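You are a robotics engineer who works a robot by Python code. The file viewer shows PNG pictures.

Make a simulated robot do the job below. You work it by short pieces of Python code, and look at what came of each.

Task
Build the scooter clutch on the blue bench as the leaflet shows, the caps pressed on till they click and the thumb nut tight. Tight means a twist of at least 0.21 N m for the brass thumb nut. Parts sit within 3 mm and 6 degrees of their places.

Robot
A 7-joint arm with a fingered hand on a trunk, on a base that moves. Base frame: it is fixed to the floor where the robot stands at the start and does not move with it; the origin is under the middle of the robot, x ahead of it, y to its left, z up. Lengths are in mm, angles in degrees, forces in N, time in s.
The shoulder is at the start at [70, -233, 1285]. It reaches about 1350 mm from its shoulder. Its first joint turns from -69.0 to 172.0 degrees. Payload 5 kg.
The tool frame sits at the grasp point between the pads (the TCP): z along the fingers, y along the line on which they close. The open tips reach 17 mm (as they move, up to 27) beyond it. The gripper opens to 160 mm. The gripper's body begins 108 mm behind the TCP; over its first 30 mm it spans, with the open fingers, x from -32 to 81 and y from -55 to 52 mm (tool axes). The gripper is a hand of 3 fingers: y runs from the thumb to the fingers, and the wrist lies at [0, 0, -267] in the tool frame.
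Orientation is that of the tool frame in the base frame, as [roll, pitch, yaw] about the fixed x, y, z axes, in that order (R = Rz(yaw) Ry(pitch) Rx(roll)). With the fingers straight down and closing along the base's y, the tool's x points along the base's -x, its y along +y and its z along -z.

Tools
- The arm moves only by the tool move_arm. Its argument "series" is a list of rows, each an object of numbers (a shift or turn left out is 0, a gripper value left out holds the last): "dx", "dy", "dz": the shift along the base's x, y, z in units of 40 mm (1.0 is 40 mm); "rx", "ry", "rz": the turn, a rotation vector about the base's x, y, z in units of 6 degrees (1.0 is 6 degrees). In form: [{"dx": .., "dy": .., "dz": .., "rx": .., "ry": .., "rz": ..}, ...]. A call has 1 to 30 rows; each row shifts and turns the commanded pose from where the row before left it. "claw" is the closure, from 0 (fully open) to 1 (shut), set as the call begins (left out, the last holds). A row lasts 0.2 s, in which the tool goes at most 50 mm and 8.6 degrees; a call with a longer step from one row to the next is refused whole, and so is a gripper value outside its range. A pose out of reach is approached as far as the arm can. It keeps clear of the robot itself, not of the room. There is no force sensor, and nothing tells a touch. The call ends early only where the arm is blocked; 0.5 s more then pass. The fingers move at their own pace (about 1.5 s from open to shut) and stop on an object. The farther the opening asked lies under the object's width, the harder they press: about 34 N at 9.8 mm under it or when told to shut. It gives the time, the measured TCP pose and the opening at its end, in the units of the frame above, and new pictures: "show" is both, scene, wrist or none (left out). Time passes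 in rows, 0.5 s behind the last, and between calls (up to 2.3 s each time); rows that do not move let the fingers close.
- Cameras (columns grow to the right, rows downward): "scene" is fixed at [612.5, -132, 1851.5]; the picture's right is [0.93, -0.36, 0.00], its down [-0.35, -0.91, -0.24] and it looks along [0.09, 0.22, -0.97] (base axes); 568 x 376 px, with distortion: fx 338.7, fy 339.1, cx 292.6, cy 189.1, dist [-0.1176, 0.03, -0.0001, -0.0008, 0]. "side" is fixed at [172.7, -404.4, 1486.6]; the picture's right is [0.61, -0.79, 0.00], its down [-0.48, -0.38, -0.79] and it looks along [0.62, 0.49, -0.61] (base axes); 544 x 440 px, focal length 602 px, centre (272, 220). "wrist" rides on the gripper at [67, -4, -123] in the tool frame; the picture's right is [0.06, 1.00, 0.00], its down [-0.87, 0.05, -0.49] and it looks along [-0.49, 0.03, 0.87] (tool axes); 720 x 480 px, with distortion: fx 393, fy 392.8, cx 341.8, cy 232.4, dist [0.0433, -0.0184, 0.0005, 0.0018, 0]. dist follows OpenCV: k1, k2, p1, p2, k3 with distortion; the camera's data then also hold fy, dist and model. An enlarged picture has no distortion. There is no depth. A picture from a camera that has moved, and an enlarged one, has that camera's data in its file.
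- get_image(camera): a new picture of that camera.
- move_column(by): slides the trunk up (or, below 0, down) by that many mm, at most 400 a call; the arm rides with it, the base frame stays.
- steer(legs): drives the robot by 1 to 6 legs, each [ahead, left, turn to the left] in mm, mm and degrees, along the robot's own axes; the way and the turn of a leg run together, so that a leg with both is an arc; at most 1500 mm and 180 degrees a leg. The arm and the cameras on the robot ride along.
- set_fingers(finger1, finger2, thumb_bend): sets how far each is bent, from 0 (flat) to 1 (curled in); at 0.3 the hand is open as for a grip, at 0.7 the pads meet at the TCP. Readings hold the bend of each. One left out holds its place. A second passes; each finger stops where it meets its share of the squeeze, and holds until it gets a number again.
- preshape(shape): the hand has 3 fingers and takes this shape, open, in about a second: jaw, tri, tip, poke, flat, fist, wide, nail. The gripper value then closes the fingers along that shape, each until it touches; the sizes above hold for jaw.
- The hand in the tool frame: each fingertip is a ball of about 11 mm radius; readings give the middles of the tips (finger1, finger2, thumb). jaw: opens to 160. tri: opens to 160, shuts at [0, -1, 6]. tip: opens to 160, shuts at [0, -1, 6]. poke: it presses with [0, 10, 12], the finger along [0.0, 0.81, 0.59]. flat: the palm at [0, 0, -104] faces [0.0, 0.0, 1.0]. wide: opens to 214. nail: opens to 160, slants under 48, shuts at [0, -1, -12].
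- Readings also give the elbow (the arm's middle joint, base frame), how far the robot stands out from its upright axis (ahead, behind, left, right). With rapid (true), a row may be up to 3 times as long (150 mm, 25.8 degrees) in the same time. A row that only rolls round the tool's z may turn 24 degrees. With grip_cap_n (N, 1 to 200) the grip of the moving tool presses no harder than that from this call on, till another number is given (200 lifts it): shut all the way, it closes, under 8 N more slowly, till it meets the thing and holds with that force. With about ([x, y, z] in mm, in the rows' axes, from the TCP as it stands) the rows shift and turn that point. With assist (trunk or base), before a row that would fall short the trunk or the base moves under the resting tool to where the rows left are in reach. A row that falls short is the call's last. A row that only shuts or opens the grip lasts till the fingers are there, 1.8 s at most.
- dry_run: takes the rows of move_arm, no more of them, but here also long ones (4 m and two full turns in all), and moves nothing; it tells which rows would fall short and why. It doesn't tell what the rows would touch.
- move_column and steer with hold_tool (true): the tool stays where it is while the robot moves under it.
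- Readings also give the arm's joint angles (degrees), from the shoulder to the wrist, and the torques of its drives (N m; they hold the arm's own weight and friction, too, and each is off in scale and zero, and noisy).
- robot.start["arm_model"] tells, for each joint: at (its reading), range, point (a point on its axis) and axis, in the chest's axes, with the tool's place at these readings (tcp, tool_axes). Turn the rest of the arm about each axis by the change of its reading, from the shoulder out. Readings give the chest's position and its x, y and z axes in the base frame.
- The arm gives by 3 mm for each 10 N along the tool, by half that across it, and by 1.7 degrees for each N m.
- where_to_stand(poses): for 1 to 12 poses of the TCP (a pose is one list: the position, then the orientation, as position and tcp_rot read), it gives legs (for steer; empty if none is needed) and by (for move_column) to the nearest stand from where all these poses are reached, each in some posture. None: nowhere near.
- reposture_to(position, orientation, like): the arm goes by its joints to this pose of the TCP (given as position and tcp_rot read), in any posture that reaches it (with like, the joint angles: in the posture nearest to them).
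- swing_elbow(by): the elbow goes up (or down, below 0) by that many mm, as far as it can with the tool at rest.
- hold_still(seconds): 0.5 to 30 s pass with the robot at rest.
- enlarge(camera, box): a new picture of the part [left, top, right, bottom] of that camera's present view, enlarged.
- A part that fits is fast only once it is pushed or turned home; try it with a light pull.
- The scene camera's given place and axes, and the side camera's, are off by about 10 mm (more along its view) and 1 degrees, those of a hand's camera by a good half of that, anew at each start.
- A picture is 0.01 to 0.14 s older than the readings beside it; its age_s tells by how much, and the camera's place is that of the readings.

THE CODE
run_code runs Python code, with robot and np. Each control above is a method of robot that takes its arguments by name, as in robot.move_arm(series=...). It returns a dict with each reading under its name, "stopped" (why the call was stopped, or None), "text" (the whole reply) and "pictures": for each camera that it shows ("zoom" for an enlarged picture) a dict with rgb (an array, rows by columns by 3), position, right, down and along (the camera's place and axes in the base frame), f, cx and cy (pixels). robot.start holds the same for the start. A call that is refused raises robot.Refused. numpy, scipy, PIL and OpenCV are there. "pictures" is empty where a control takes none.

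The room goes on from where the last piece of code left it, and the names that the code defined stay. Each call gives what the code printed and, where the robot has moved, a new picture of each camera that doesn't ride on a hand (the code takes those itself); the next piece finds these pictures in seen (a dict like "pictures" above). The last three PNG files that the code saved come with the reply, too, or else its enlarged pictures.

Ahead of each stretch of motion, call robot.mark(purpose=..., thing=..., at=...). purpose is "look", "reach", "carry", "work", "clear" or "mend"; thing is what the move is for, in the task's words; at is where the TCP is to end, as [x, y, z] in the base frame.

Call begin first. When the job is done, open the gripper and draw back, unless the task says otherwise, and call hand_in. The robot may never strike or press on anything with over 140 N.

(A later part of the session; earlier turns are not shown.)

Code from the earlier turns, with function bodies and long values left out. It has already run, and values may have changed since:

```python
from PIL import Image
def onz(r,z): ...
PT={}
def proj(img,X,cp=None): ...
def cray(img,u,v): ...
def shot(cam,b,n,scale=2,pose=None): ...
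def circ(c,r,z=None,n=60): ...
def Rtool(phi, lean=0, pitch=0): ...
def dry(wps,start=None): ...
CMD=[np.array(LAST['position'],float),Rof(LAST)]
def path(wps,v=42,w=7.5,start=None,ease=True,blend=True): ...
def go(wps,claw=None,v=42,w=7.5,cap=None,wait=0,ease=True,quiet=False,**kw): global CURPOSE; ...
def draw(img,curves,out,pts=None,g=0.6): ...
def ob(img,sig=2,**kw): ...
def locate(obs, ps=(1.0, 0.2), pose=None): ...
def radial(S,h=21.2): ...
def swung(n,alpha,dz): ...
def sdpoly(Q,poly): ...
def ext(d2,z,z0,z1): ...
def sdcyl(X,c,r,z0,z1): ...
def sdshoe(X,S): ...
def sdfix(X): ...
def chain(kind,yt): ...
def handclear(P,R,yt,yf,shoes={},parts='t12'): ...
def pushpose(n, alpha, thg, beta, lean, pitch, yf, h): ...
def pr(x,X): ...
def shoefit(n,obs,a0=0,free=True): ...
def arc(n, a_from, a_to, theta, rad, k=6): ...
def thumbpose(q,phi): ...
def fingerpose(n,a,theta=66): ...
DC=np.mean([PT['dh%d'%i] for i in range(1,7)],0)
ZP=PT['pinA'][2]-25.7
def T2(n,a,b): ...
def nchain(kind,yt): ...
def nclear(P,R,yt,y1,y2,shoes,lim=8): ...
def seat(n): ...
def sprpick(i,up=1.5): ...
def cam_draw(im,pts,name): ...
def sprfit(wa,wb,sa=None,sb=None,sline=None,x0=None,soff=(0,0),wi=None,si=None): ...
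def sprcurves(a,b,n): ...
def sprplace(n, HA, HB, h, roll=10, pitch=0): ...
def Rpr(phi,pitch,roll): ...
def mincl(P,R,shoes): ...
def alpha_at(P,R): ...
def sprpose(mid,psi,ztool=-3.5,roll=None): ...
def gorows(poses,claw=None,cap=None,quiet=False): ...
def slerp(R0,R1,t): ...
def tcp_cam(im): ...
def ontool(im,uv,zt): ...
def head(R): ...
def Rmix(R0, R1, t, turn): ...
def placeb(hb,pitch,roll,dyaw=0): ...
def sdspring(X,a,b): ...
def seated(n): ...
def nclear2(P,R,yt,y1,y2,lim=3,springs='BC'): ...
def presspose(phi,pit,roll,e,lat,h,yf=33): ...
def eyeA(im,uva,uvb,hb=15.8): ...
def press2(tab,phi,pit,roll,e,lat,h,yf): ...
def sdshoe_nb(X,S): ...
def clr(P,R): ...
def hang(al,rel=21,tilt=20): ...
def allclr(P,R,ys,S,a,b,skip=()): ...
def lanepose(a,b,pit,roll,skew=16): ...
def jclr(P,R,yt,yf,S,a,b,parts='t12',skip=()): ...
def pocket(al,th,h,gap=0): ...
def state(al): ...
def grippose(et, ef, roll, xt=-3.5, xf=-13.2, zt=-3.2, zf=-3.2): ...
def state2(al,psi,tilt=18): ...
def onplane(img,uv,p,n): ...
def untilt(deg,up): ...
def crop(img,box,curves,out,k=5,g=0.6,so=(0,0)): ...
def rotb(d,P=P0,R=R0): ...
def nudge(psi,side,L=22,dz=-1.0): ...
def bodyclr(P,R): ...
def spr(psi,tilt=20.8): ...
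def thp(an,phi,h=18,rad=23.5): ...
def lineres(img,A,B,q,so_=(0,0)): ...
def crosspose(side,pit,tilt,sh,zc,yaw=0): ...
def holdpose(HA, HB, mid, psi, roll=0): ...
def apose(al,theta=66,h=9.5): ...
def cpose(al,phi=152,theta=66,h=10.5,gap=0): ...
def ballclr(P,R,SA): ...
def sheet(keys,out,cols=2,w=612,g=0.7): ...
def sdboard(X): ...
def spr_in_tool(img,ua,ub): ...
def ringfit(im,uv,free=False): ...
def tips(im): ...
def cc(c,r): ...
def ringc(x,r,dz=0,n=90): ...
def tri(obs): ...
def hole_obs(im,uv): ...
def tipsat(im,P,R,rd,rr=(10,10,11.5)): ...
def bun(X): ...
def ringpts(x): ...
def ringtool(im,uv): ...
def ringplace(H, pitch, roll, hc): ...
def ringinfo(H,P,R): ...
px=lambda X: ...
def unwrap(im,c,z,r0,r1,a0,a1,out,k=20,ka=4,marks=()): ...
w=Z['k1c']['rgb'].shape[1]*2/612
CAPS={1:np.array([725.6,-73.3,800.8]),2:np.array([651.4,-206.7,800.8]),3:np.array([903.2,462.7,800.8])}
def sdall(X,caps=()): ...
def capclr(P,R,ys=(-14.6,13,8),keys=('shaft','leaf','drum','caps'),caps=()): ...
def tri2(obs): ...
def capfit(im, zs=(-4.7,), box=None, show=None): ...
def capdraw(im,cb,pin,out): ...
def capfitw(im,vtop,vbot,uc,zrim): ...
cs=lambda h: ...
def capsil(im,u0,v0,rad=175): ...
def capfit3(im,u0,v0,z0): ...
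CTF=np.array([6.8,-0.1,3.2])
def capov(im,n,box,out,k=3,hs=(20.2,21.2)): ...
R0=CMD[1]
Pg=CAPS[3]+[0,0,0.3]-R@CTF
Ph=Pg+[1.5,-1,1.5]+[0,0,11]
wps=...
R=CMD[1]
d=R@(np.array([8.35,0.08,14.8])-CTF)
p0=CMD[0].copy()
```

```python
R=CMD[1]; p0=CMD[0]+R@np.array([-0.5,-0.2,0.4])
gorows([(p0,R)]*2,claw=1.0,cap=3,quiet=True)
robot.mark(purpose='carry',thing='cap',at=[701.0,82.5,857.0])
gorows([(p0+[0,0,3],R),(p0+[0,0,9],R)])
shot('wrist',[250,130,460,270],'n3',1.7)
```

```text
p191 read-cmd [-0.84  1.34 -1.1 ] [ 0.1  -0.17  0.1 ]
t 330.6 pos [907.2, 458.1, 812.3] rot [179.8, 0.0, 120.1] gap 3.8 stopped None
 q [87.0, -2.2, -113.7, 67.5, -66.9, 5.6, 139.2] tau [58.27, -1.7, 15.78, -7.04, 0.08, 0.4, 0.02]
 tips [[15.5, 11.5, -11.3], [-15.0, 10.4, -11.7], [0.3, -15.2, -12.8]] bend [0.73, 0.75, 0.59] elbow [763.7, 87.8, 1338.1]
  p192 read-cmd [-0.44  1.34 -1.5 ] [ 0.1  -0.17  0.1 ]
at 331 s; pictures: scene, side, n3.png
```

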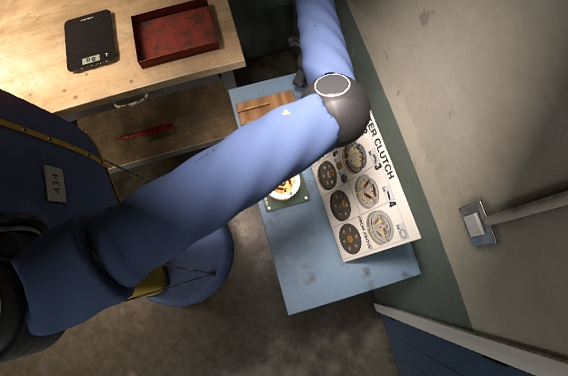

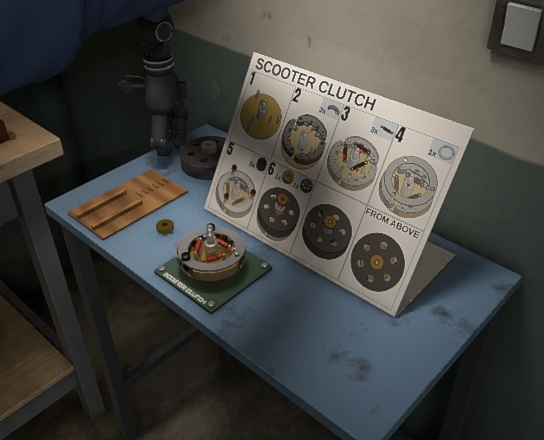

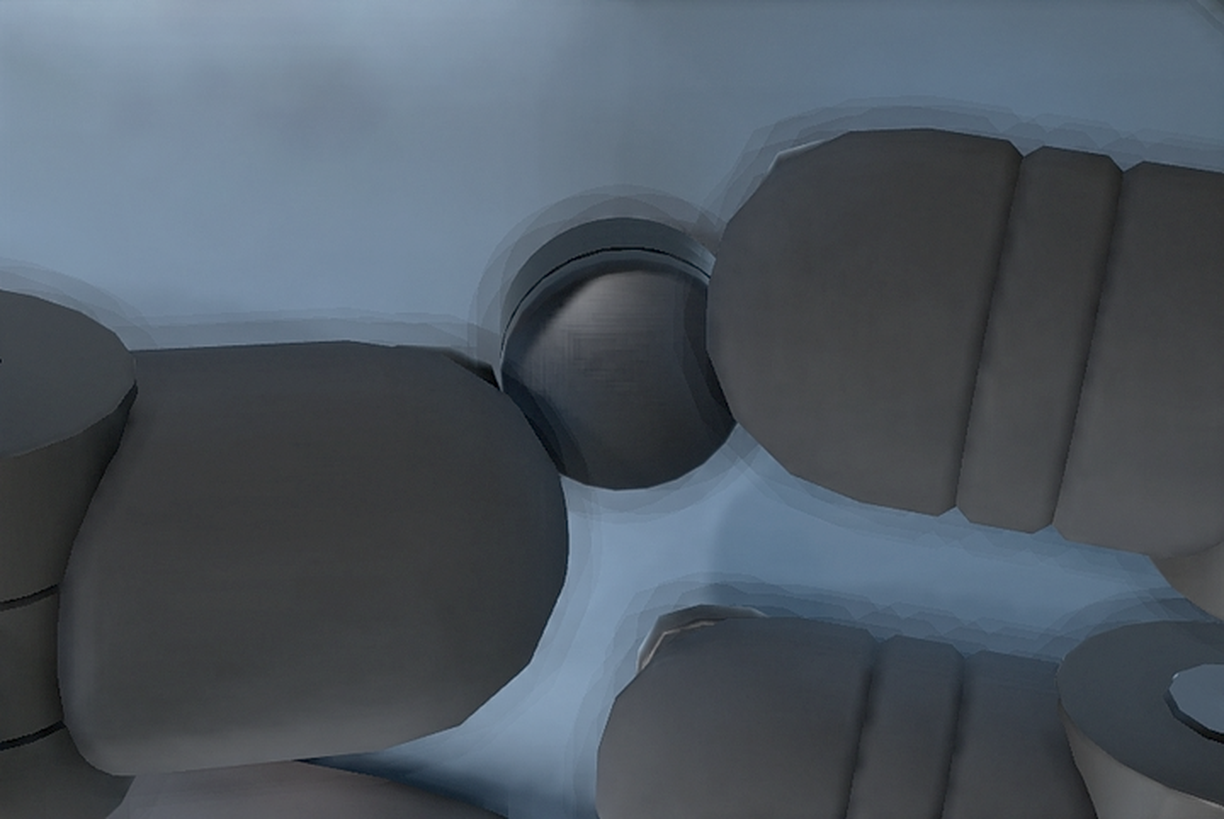

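```python
CTm,res=capfitw('n3',218,490,626,-4.6); print(CTm,res)
R=Rtool(28); R0=CMD[1]; OFF=np.array([-1.2,1.0,-1.3])
Pp=PT['pinB']+[0,0,5.5]-R@CTm; print(Pp)
robot.mark(purpose='carry',thing='cap',at=[float(Pp[0]),float(Pp[1]),857.0])
wps=[((898,452,850),R0),((810,385,897),R0),((745,285,916),R),((714,140,920),R),((706,96,908),R),(Pp-OFF+[1,0,14],R),(Pp-OFF,R)]
cl=[min(capclr(p,r,ys=(-15,13,9),caps='AC').values()) for p,r in path(wps,v=10)]; print(min(cl))
if min(cl)>10:
    go(wps,v=42)
    shot('wrist',[170,0,590,280],'n4',1.7)
    shot('wrist',[250,130,460,270],'n4z',1.7)
    shot('side',[208,226,256,265],'n4t',2)
    print({k:np.round(proj('n4',PT[k])) for k in ('pinA','pinB','pinC','postA','postB','postC','shaft','boltNW','boltSW','boltSE','boltNE')})
```

```text
[ 6.98 -0.55  2.9 ] [-1.29  1.38  0.  ]
[701.36  82.56 868.19]
13.5
t 334.1 pos [701.5, 82.0, 867.3] rot [-179.9, -0.1, 117.9] gap 3.8 stopped None
 q [92.2, 39.5, -115.2, 124.9, -69.4, -12.0, 152.7] tau [44.41, -1.02, 14.94, -2.25, 0.11, 0.27, 0.1]
 tips [[15.5, 11.5, -11.3], [-15.0, 10.4, -11.7], [0.3, -15.2, -12.8]] bend [0.73, 0.75, 0.59] elbow [713.7, -311.0, 1386.5]
  p193 read-cmd [-1.06  0.44 -2.19] [ 0.04  0.14 -0.1 ]
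{'pinA': array([ 403., -274.]), 'pinB': array([548., 519.]), 'pinC': array([1139.,   47.]), 'postA': array([ 585., -123.]), 'postB': array([557., 341.]), 'postC': array([928., 145.]), 'shaft': array([768., 180.]), 'boltNW': array([ 591., -757.]), 'boltSW': array([ 75., 198.]), 'boltSE': array([683., 634.]), 'boltNE': array([1260.,   21.])}
at 334 s; pictures: scene, side, n4.png, n4z.png, n4t.png
```

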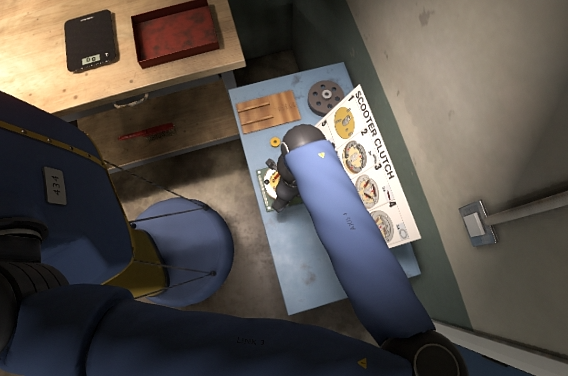

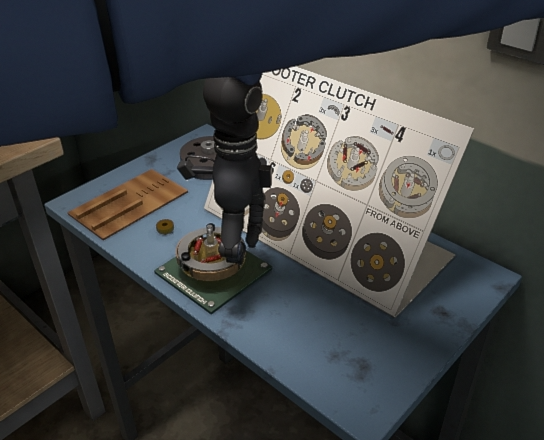

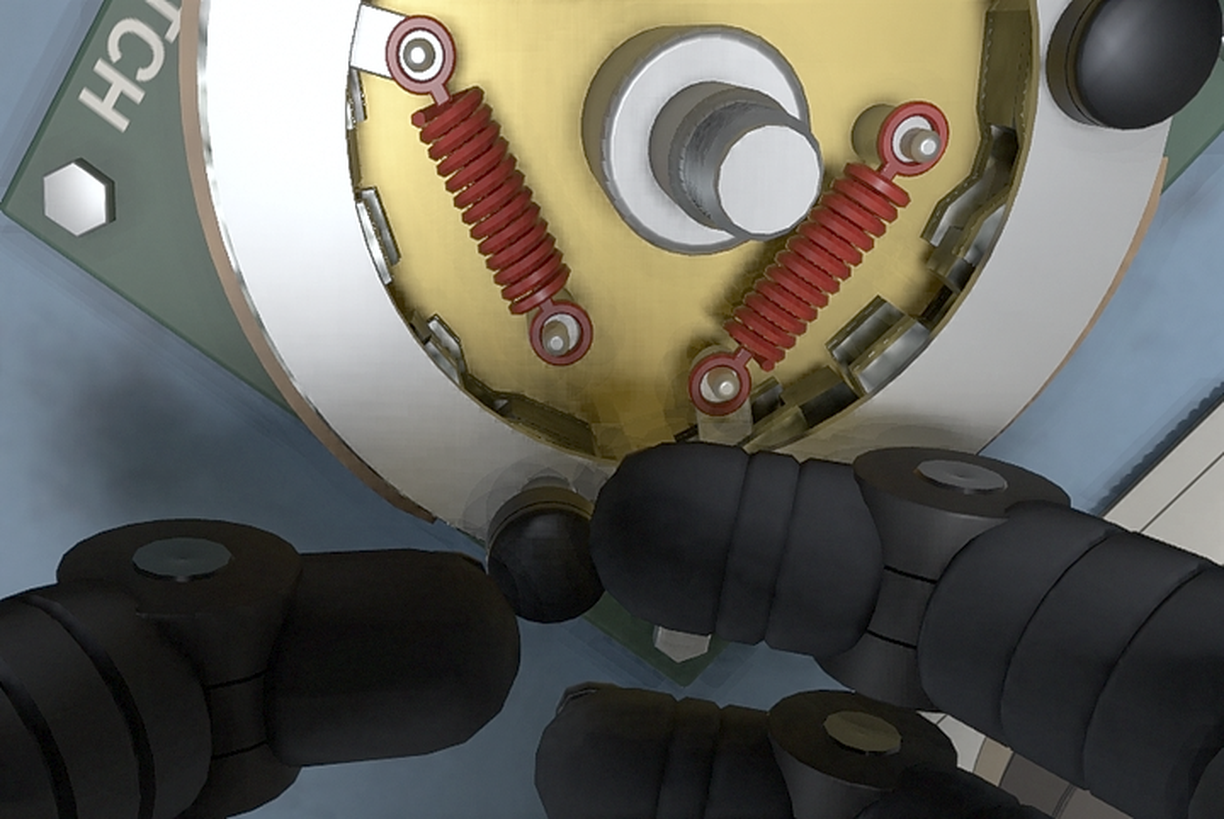

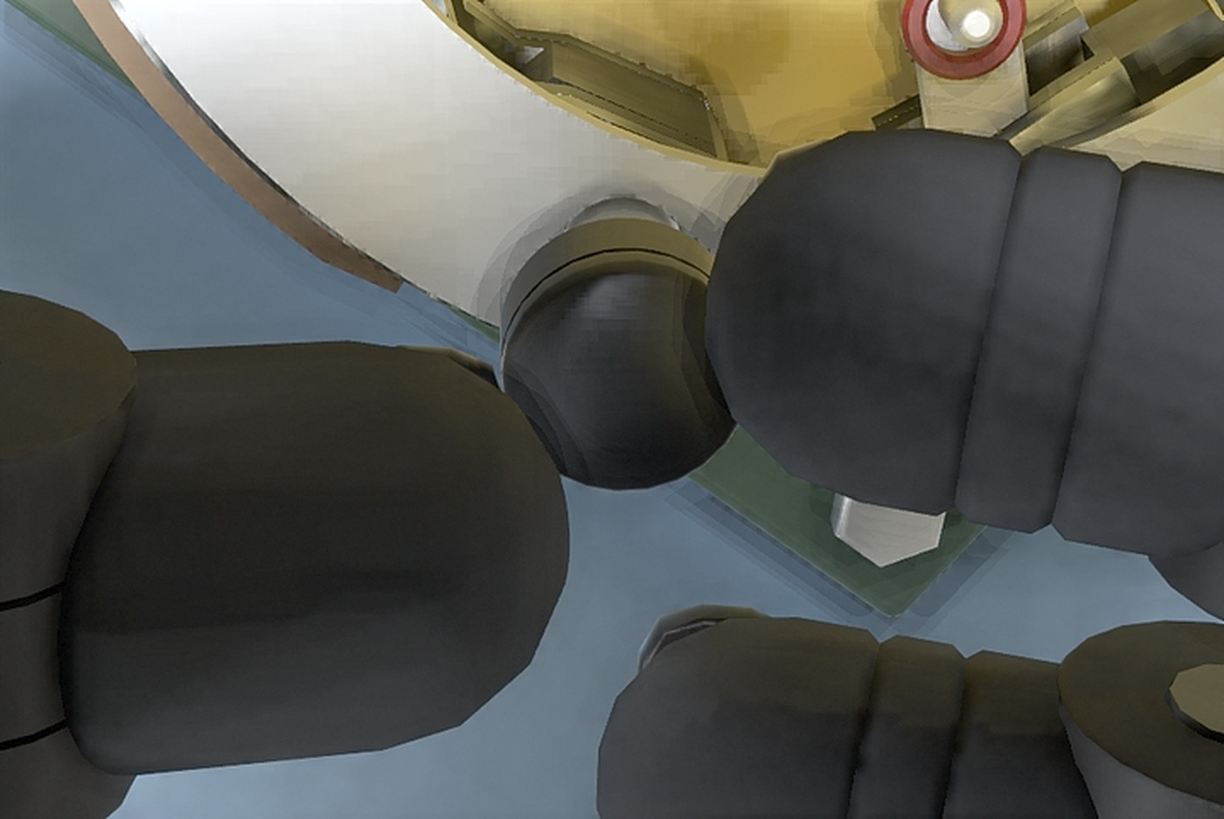

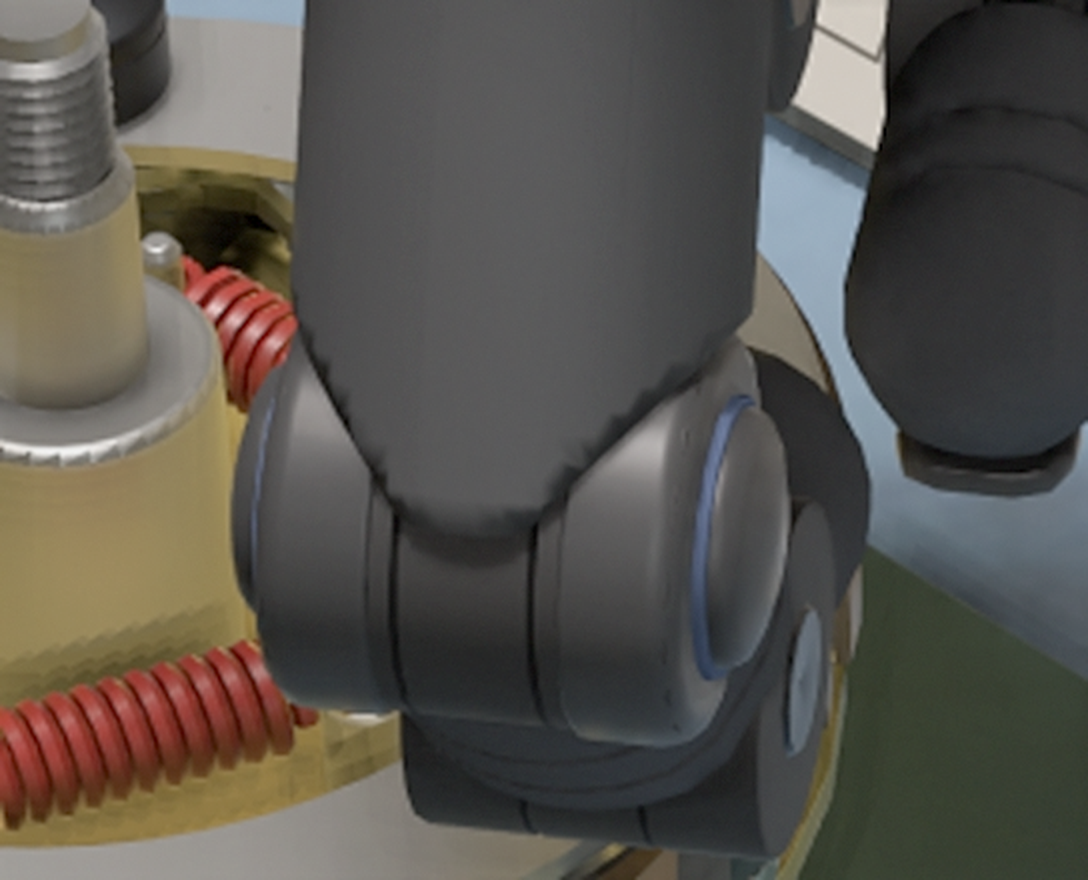

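```python
locate(ob('n4',1.5,shaft=(768,181),postC=(928,146),postB=(557,342))+ob('n4',2.5,boltSW=(74,200)),ps=(1,.15))
P,R=tcp_cam('n4'); 
for z in (-5.3,-4.3):
    c,res=capfitw('n4z',218,490,626,z); print(c,res,'cap-pin',P+R@c-PT['pinB'])
c,res=capfitw('n4z',218,490,626,-4.6); cb=P+R@c; DB=cb-PT['pinB']; print(DB)
capdraw('n4z',cb,PT['pinB'],'v1.png')
```

```text
locate [-0.03  0.09 -0.22  0.02 -0.01 -0.02] res [ 0.01  0.02 -0.03  0.01 -0.06  0.05  0.19 -0.26]
true-cmd (array([-1.09,  0.53, -2.41]), array([ 0.06,  0.13, -0.12]))
[ 7.25 -0.3   2.2 ] [-1.97  2.11  0.  ] cap-pin [ 0.14 -0.83  5.45]
[ 6.83 -0.21  3.2 ] [-0.93  1.    0.  ] cap-pin [ 0.41 -1.17  4.45]
[ 0.33 -1.07  4.75]
at 334 s; pictures: v1.png
```

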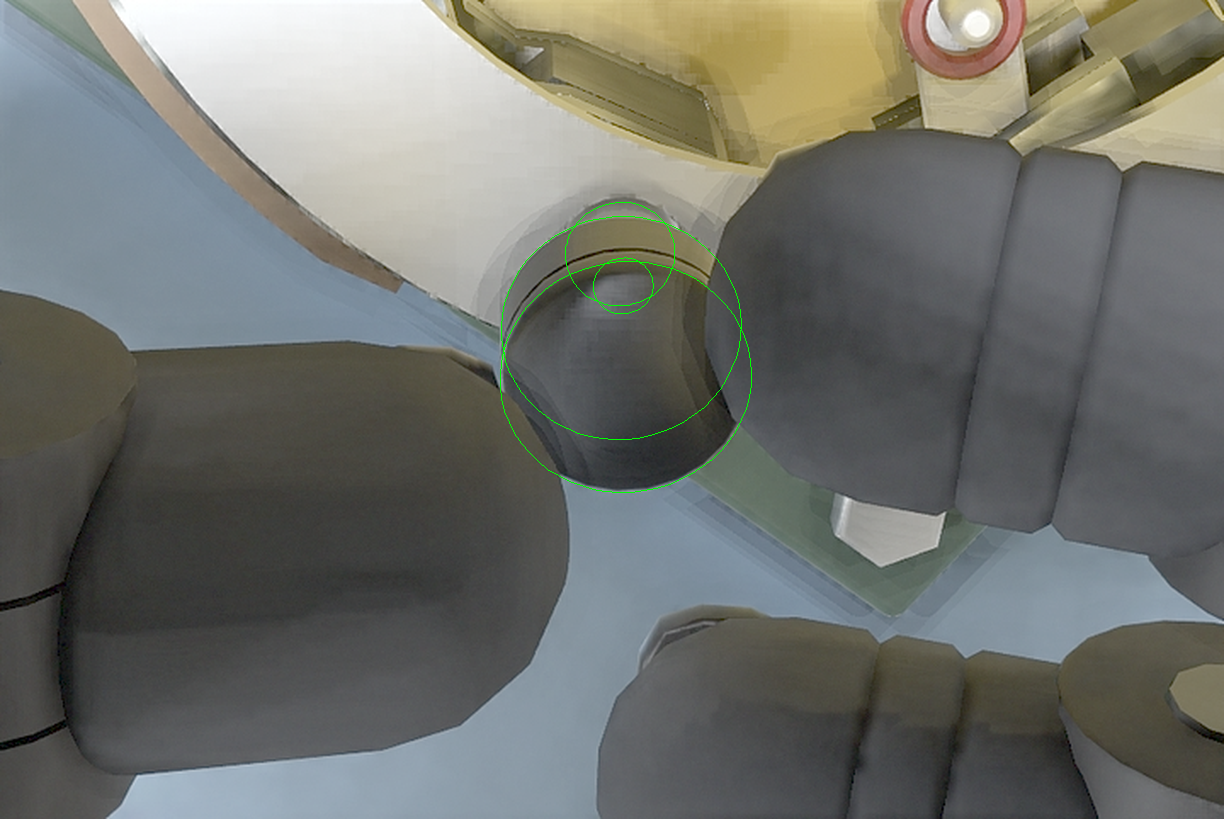

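```python
p0=CMD[0].copy(); R=CMD[1]
gorows([(p0+[-0.3,0.9,-2.5],R),(p0+[-0.3,0.9,-5.5],R),(p0+[-0.3,0.9,-7.6],R)])
shot('wrist',[170,0,590,280],'n5',1.7)
shot('wrist',[250,130,460,270],'n5z',1.7)
```

```text
t 334.9 pos [701.4, 84.3, 859.0] rot [-179.9, -0.1, 117.9] gap 3.8 stopped None
 q [91.5, 39.3, -115.3, 124.5, -69.1, -12.7, 152.5] tau [44.19, -1.43, 14.98, -1.67, -0.03, 0.37, 0.04]
 tips [[15.5, 11.5, -11.3], [-15.0, 10.4, -11.7], [0.3, -15.2, -12.8]] bend [0.73, 0.75, 0.59] elbow [718.8, -307.4, 1377.9]
  p194 read-cmd [-0.86  1.84 -2.89] [ 0.04  0.14 -0.1 ]
at 335 s; pictures: scene, side, n5.png, n5z.png
```

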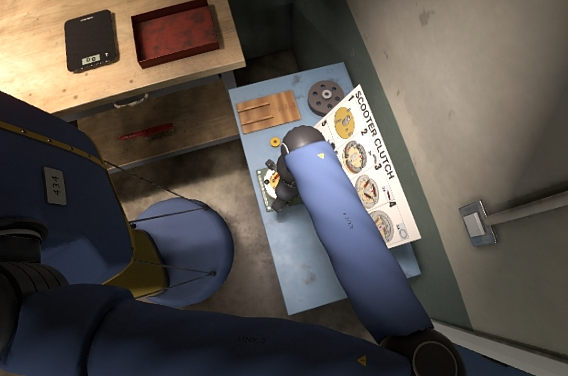

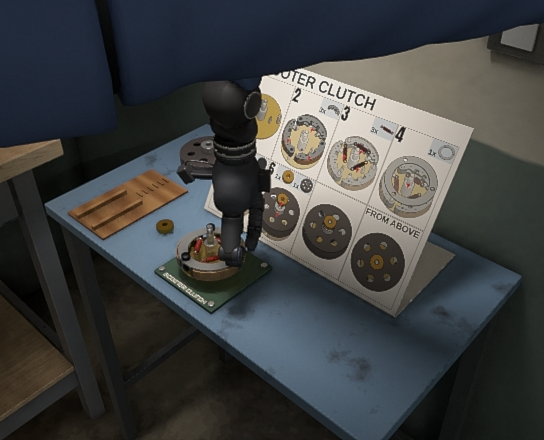

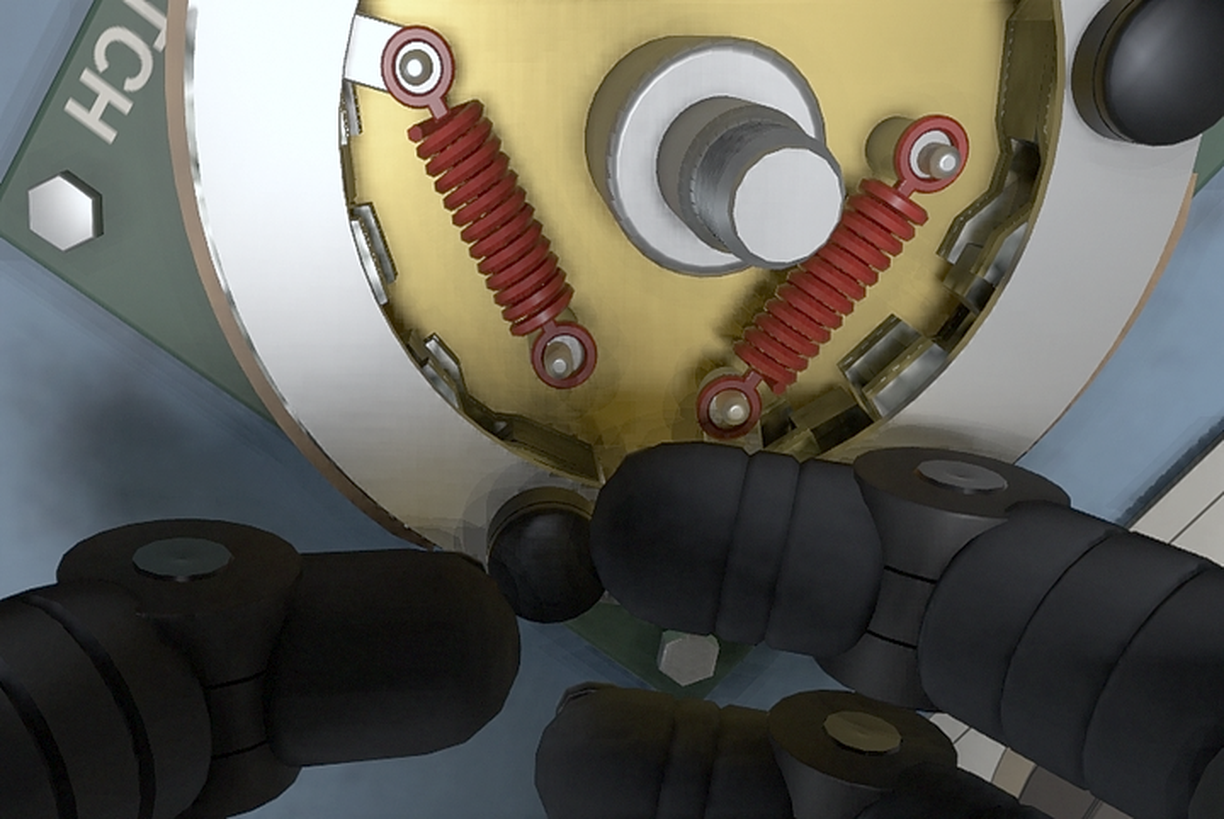

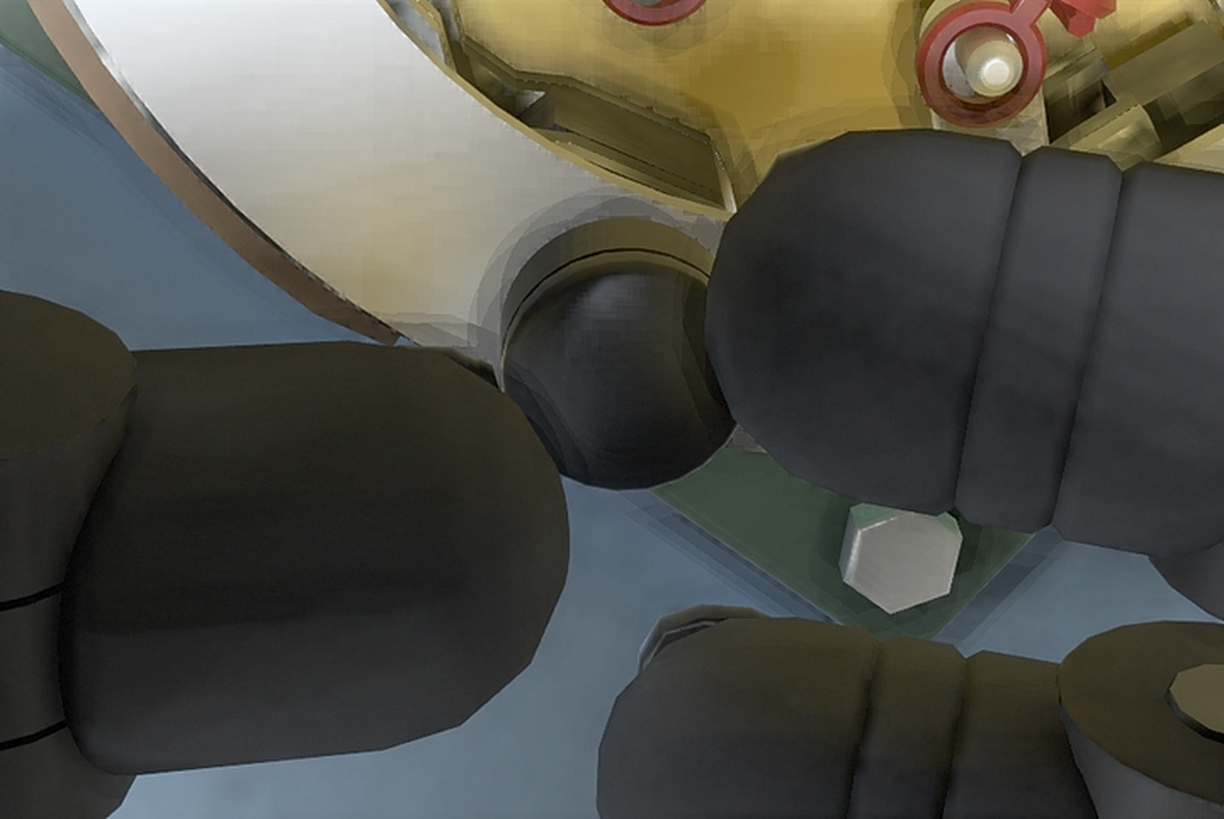

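```python
locate(ob('n5',1.5,shaft=(786,206),postC=(947,163),postB=(559,366))+ob('n5',2.5,boltSW=(61,212),boltSE=(690,659)),ps=(1,.15))
P,R=tcp_cam('n5'); c,res=capfitw('n5z',218,490,626,-4.6); print(P+R@c-PT['pinB'],CMD[0],P)
```

```text
locate [ 0.12  0.69  0.33  0.08 -0.01  0.03] res [-0.43  0.44  0.64 -0.47  0.38 -0.53 -0.11  0.45 -0.61  0.18]
true-cmd (array([-0.74,  2.52, -2.56]), array([ 0.12,  0.13, -0.07]))
[-0.19 -0.23 -2.38] [702.26  82.46 861.89] [701.05  82.47 860.29]
at 335 s; pictures: none, as the robot has not moved
```

```python
robot.mark(purpose='work',thing='cap',at=[701.0,82.5,856.0])
p0=CMD[0].copy(); R=CMD[1]
gorows([(p0+[0,0,dz],R) for dz in (-1.8,-3.8,-6,-8.2,-10)],cap=14)
shot('wrist',[170,0,590,280],'n6',1.7)
shot('wrist',[250,130,460,270],'n6z',1.7)
```

```text
t 336.2 pos [700.6, 82.6, 856.4] rot [-179.8, -0.2, 118.0] gap 3.1 stopped None
 q [91.0, 39.4, -115.3, 124.1, -68.8, -12.9, 151.8] tau [37.43, -1.62, 11.96, -5.04, 1.28, -0.36, -0.01]
 tips [[15.3, 13.8, -12.5], [-14.9, 3.8, -15.4], [0.0, -14.9, -13.5]] bend [0.73, 0.77, 0.6] elbow [717.3, -309.2, 1374.8]
  p195 read-cmd [-1.66  0.14  4.51] [0.08 0.27 0.  ]
at 336 s; pictures: scene, side, n6.png, n6z.png
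```

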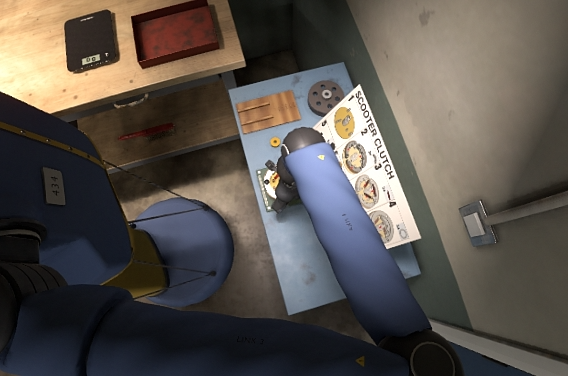

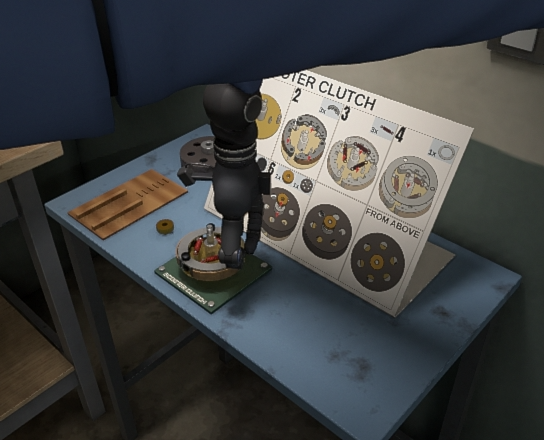

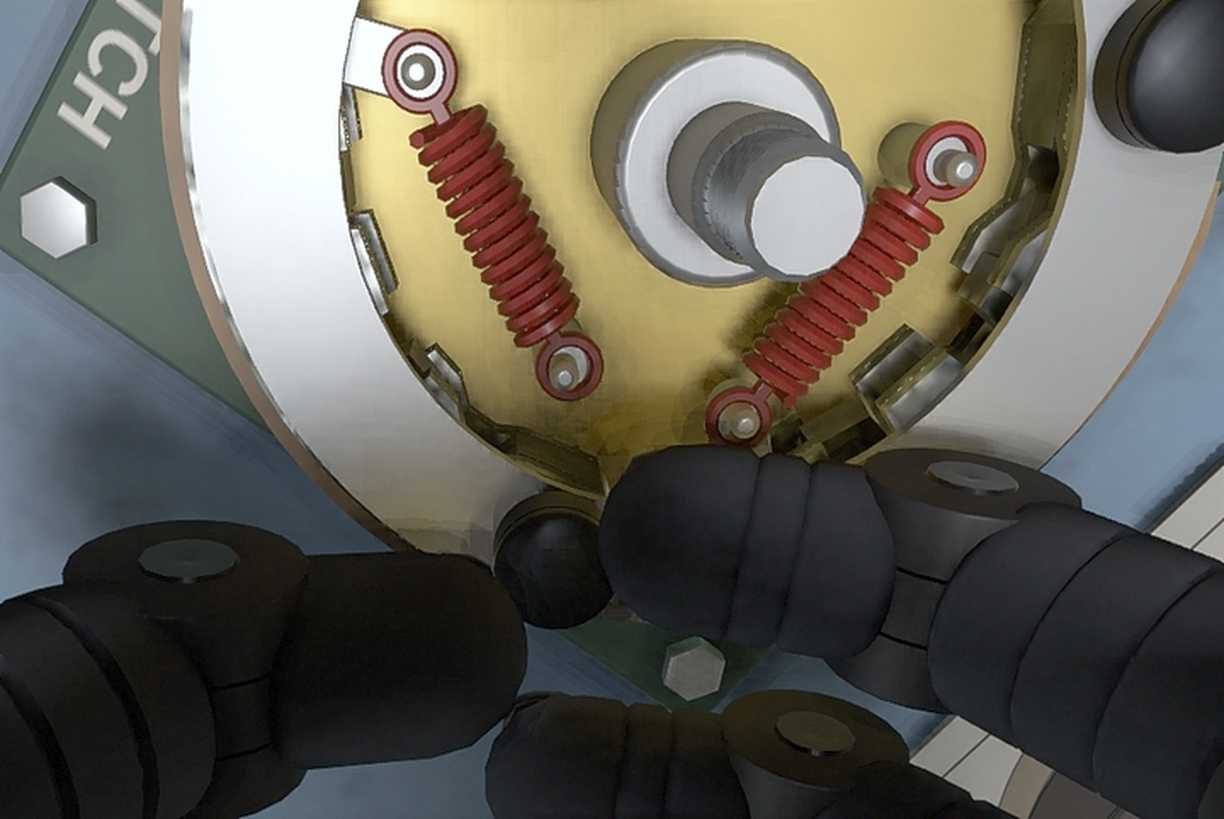

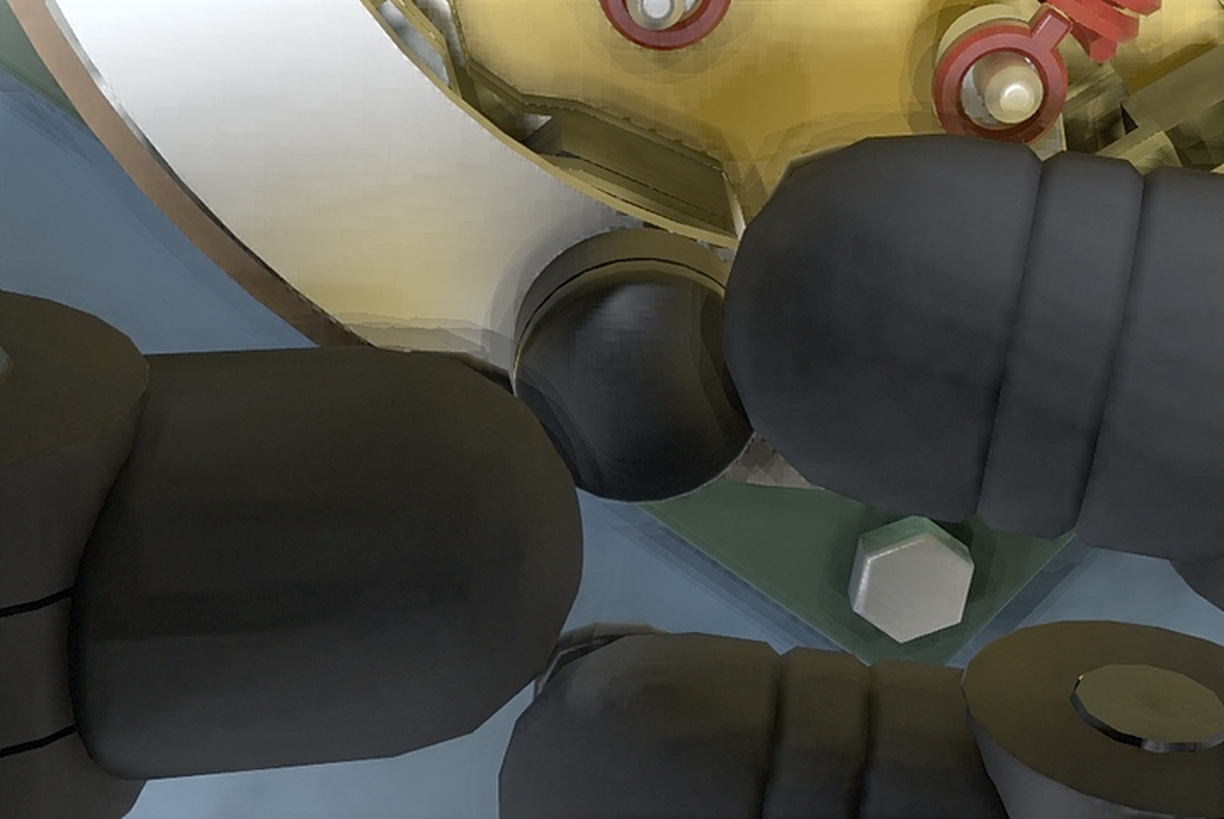

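```python
locate(ob('n6',1.5,shaft=(806,218),postC=(963,170),postB=(565,378))+ob('n6',2.5,boltSW=(53,219),boltSE=(695,673)),ps=(1,.15))
P,R=tcp_cam('n6')
for z in (-6.3,-5.3):
    c,res=capfitw('n6z',226,502,640,z); print(res,P+R@c-PT['pinB'],'over ring',(P+R@c)[2]-ZP-20.2)
capov('n6z','B',(460,180,820,540),'v1.png')
p0=CMD[0].copy(); R=CMD[1]; print(p0)
gorows([(p0+[0,0,3.5],R),(p0+[0,0,6.5],R),(p0+[0,0,8.5],R),(p0+[0,0,10],R)],cap=3)
shot('wrist',[170,0,590,280],'n7',1.7)
shot('wrist',[250,130,460,270],'n7z',1.7)
```

```text
locate [ 0.54  0.25  0.62  0.05 -0.1   0.04] res [-0.59  0.04  1.06 -0.12  0.08 -0.29  0.2   0.69 -0.5   0.22]
true-cmd (array([-1.12,  0.39,  5.13]), array([0.13, 0.17, 0.04]))
[-0.77  0.83  0.  ] [-0.2   0.3  -4.83] over ring 0.7386859725894972
[ 0.28 -0.3  -0.  ] [ 0.08 -0.03 -5.83] over ring -0.2628815524893291
[702.26  82.46 851.89]
t 337.5 pos [701.5, 83.4, 858.3] rot [-179.8, 0.0, 117.9] gap 1.1 stopped None
 q [92.5, 39.1, -116.1, 124.8, -68.7, -12.2, 152.8] tau [46.6, -0.74, 16.01, -1.94, -0.72, 0.23, 0.11]
 tips [[14.7, 13.3, -9.8], [-14.9, 8.3, -11.8], [0.6, -15.0, -11.9]] bend [0.73, 0.75, 0.6] elbow [716.4, -306.3, 1383.1]
  p196 read-cmd [-0.76  0.94 -3.59] [-0.09  0.18 -0.1 ]
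at 337 s; pictures: scene, side, v1.png, n7.png, n7z.png
```

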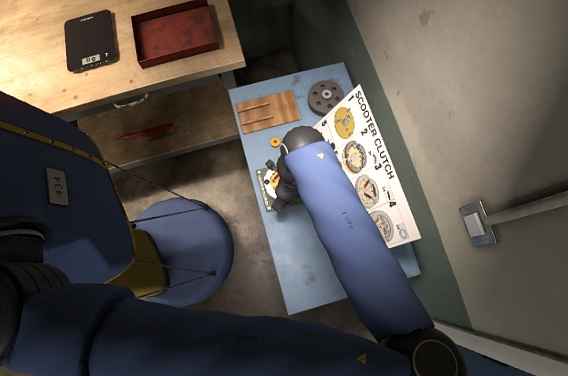

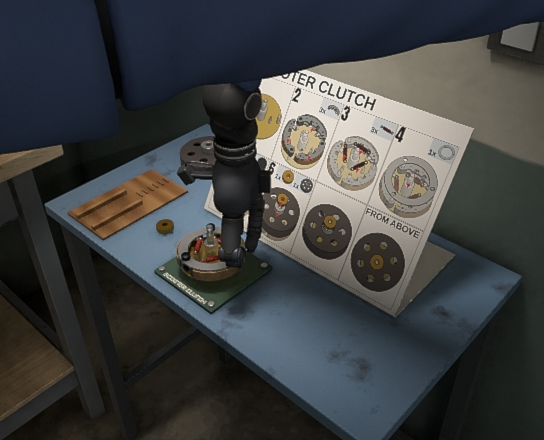

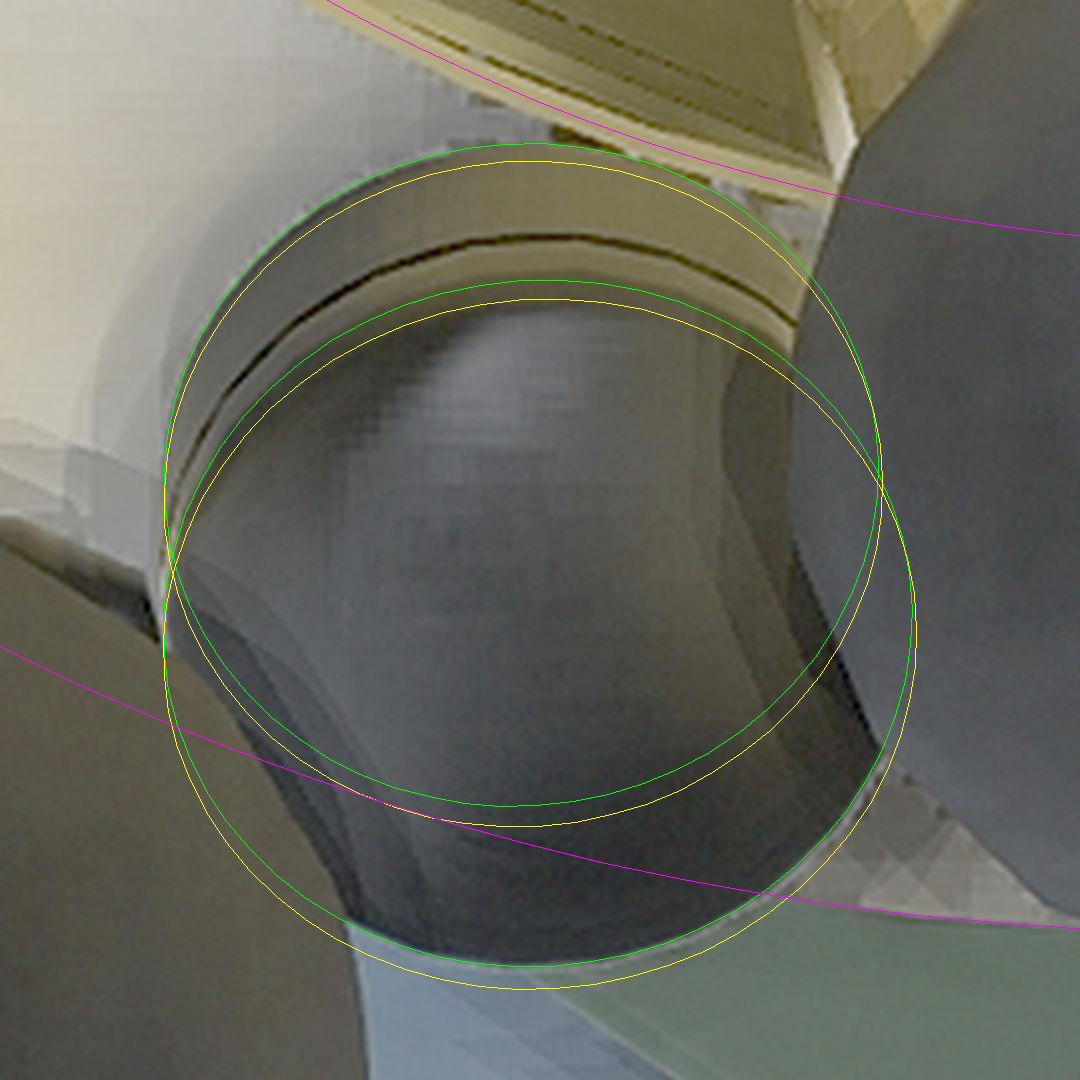

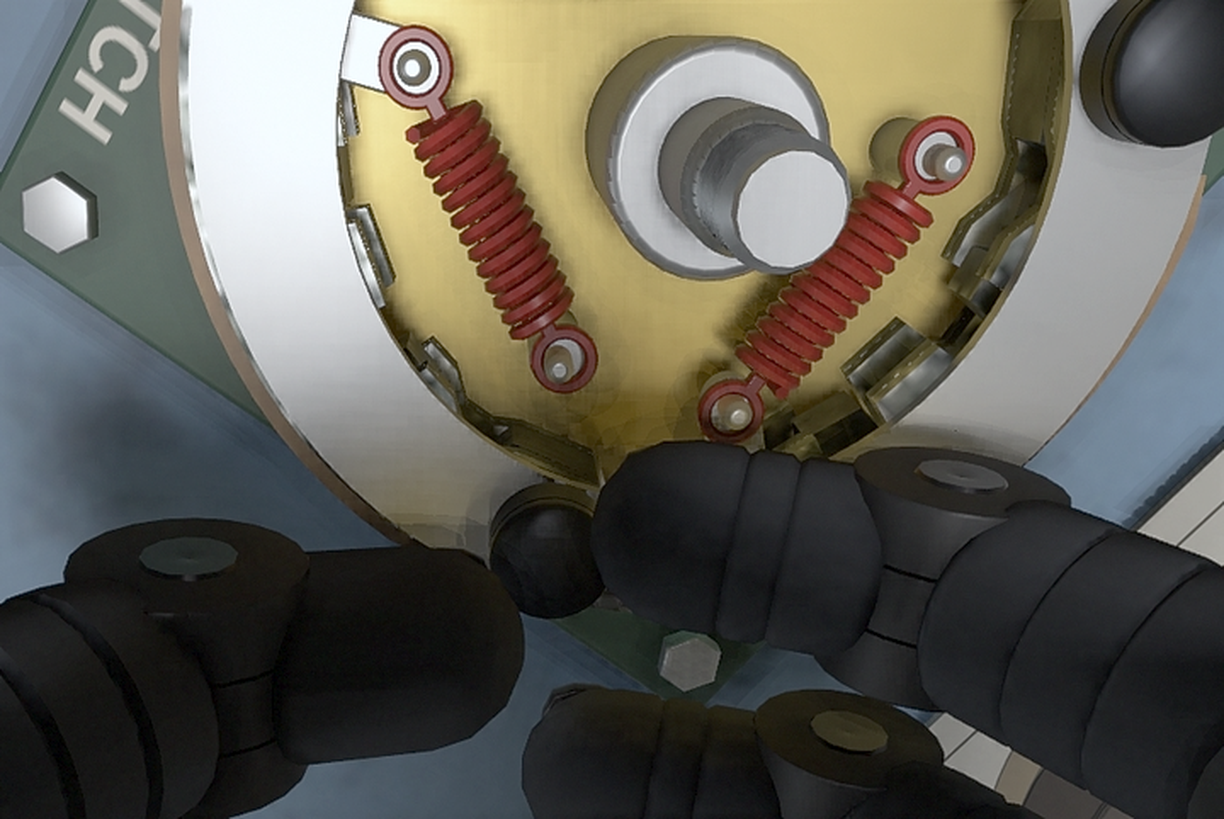

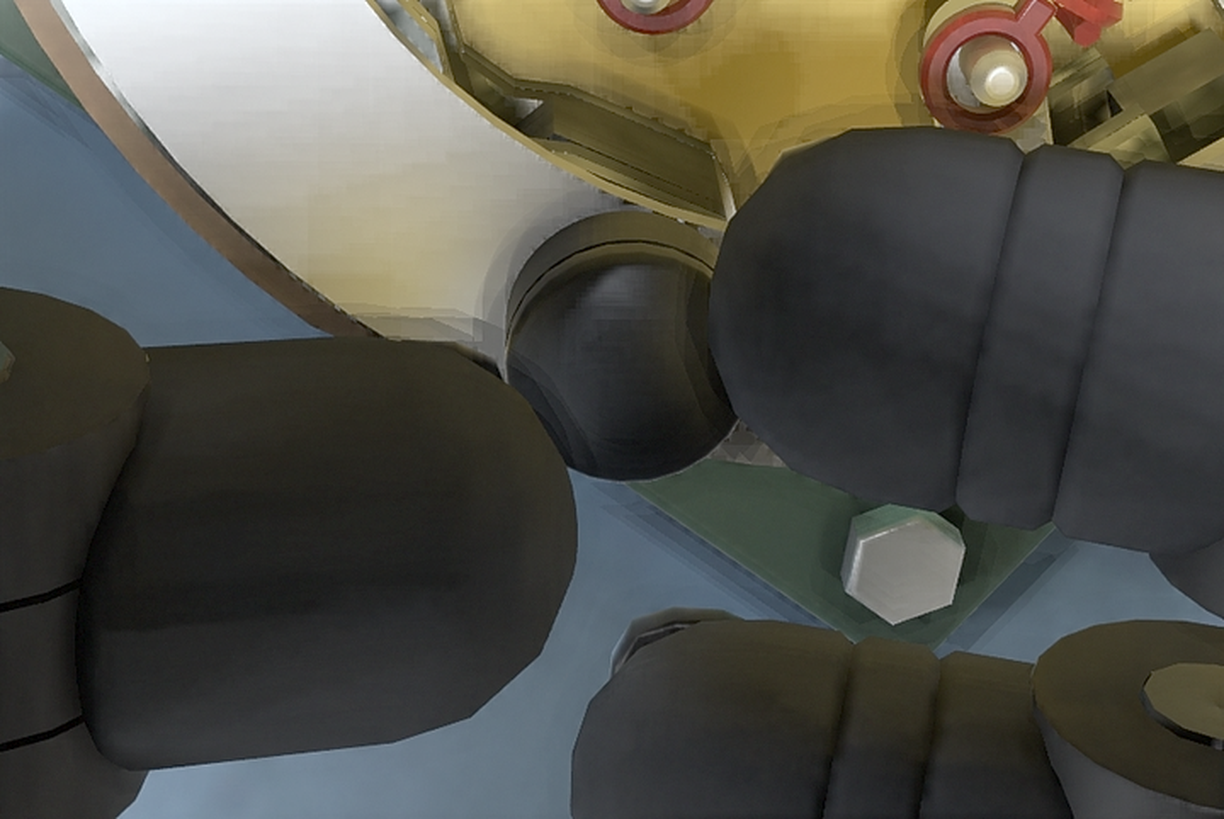

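```python
shot('side',[338,214,428,304],'lf8',2)
shot('scene',[296,66,360,126],'drc',2)
Image.open('lf8.png').point(lambda v:255*(v/255)**.6).save('v1.png')
print({k:np.round(proj('n1w',PT[k])) for k in ('hub','dh1','dh2','dh3','dh4','dh5','dh6')})
draw('n1w',[circ([DC[0],DC[1],833.9],61.5),circ([DC[0],DC[1],801],61.5),circ([DC[0],DC[1],849.4],16),circ([DC[0],DC[1],849.4],6.6)],'v2.png')
Image.open('drc.png').point(lambda v:255*(v/255)**.6).save('v3.png')
```

```text
{'hub': array([348., 747.]), 'dh1': array([264., 532.]), 'dh2': array([485., 557.]), 'dh3': array([557., 688.]), 'dh4': array([439., 778.]), 'dh5': array([254., 762.]), 'dh6': array([155., 647.])}
at 337 s; pictures: v1.png, v2.png, v3.png
```

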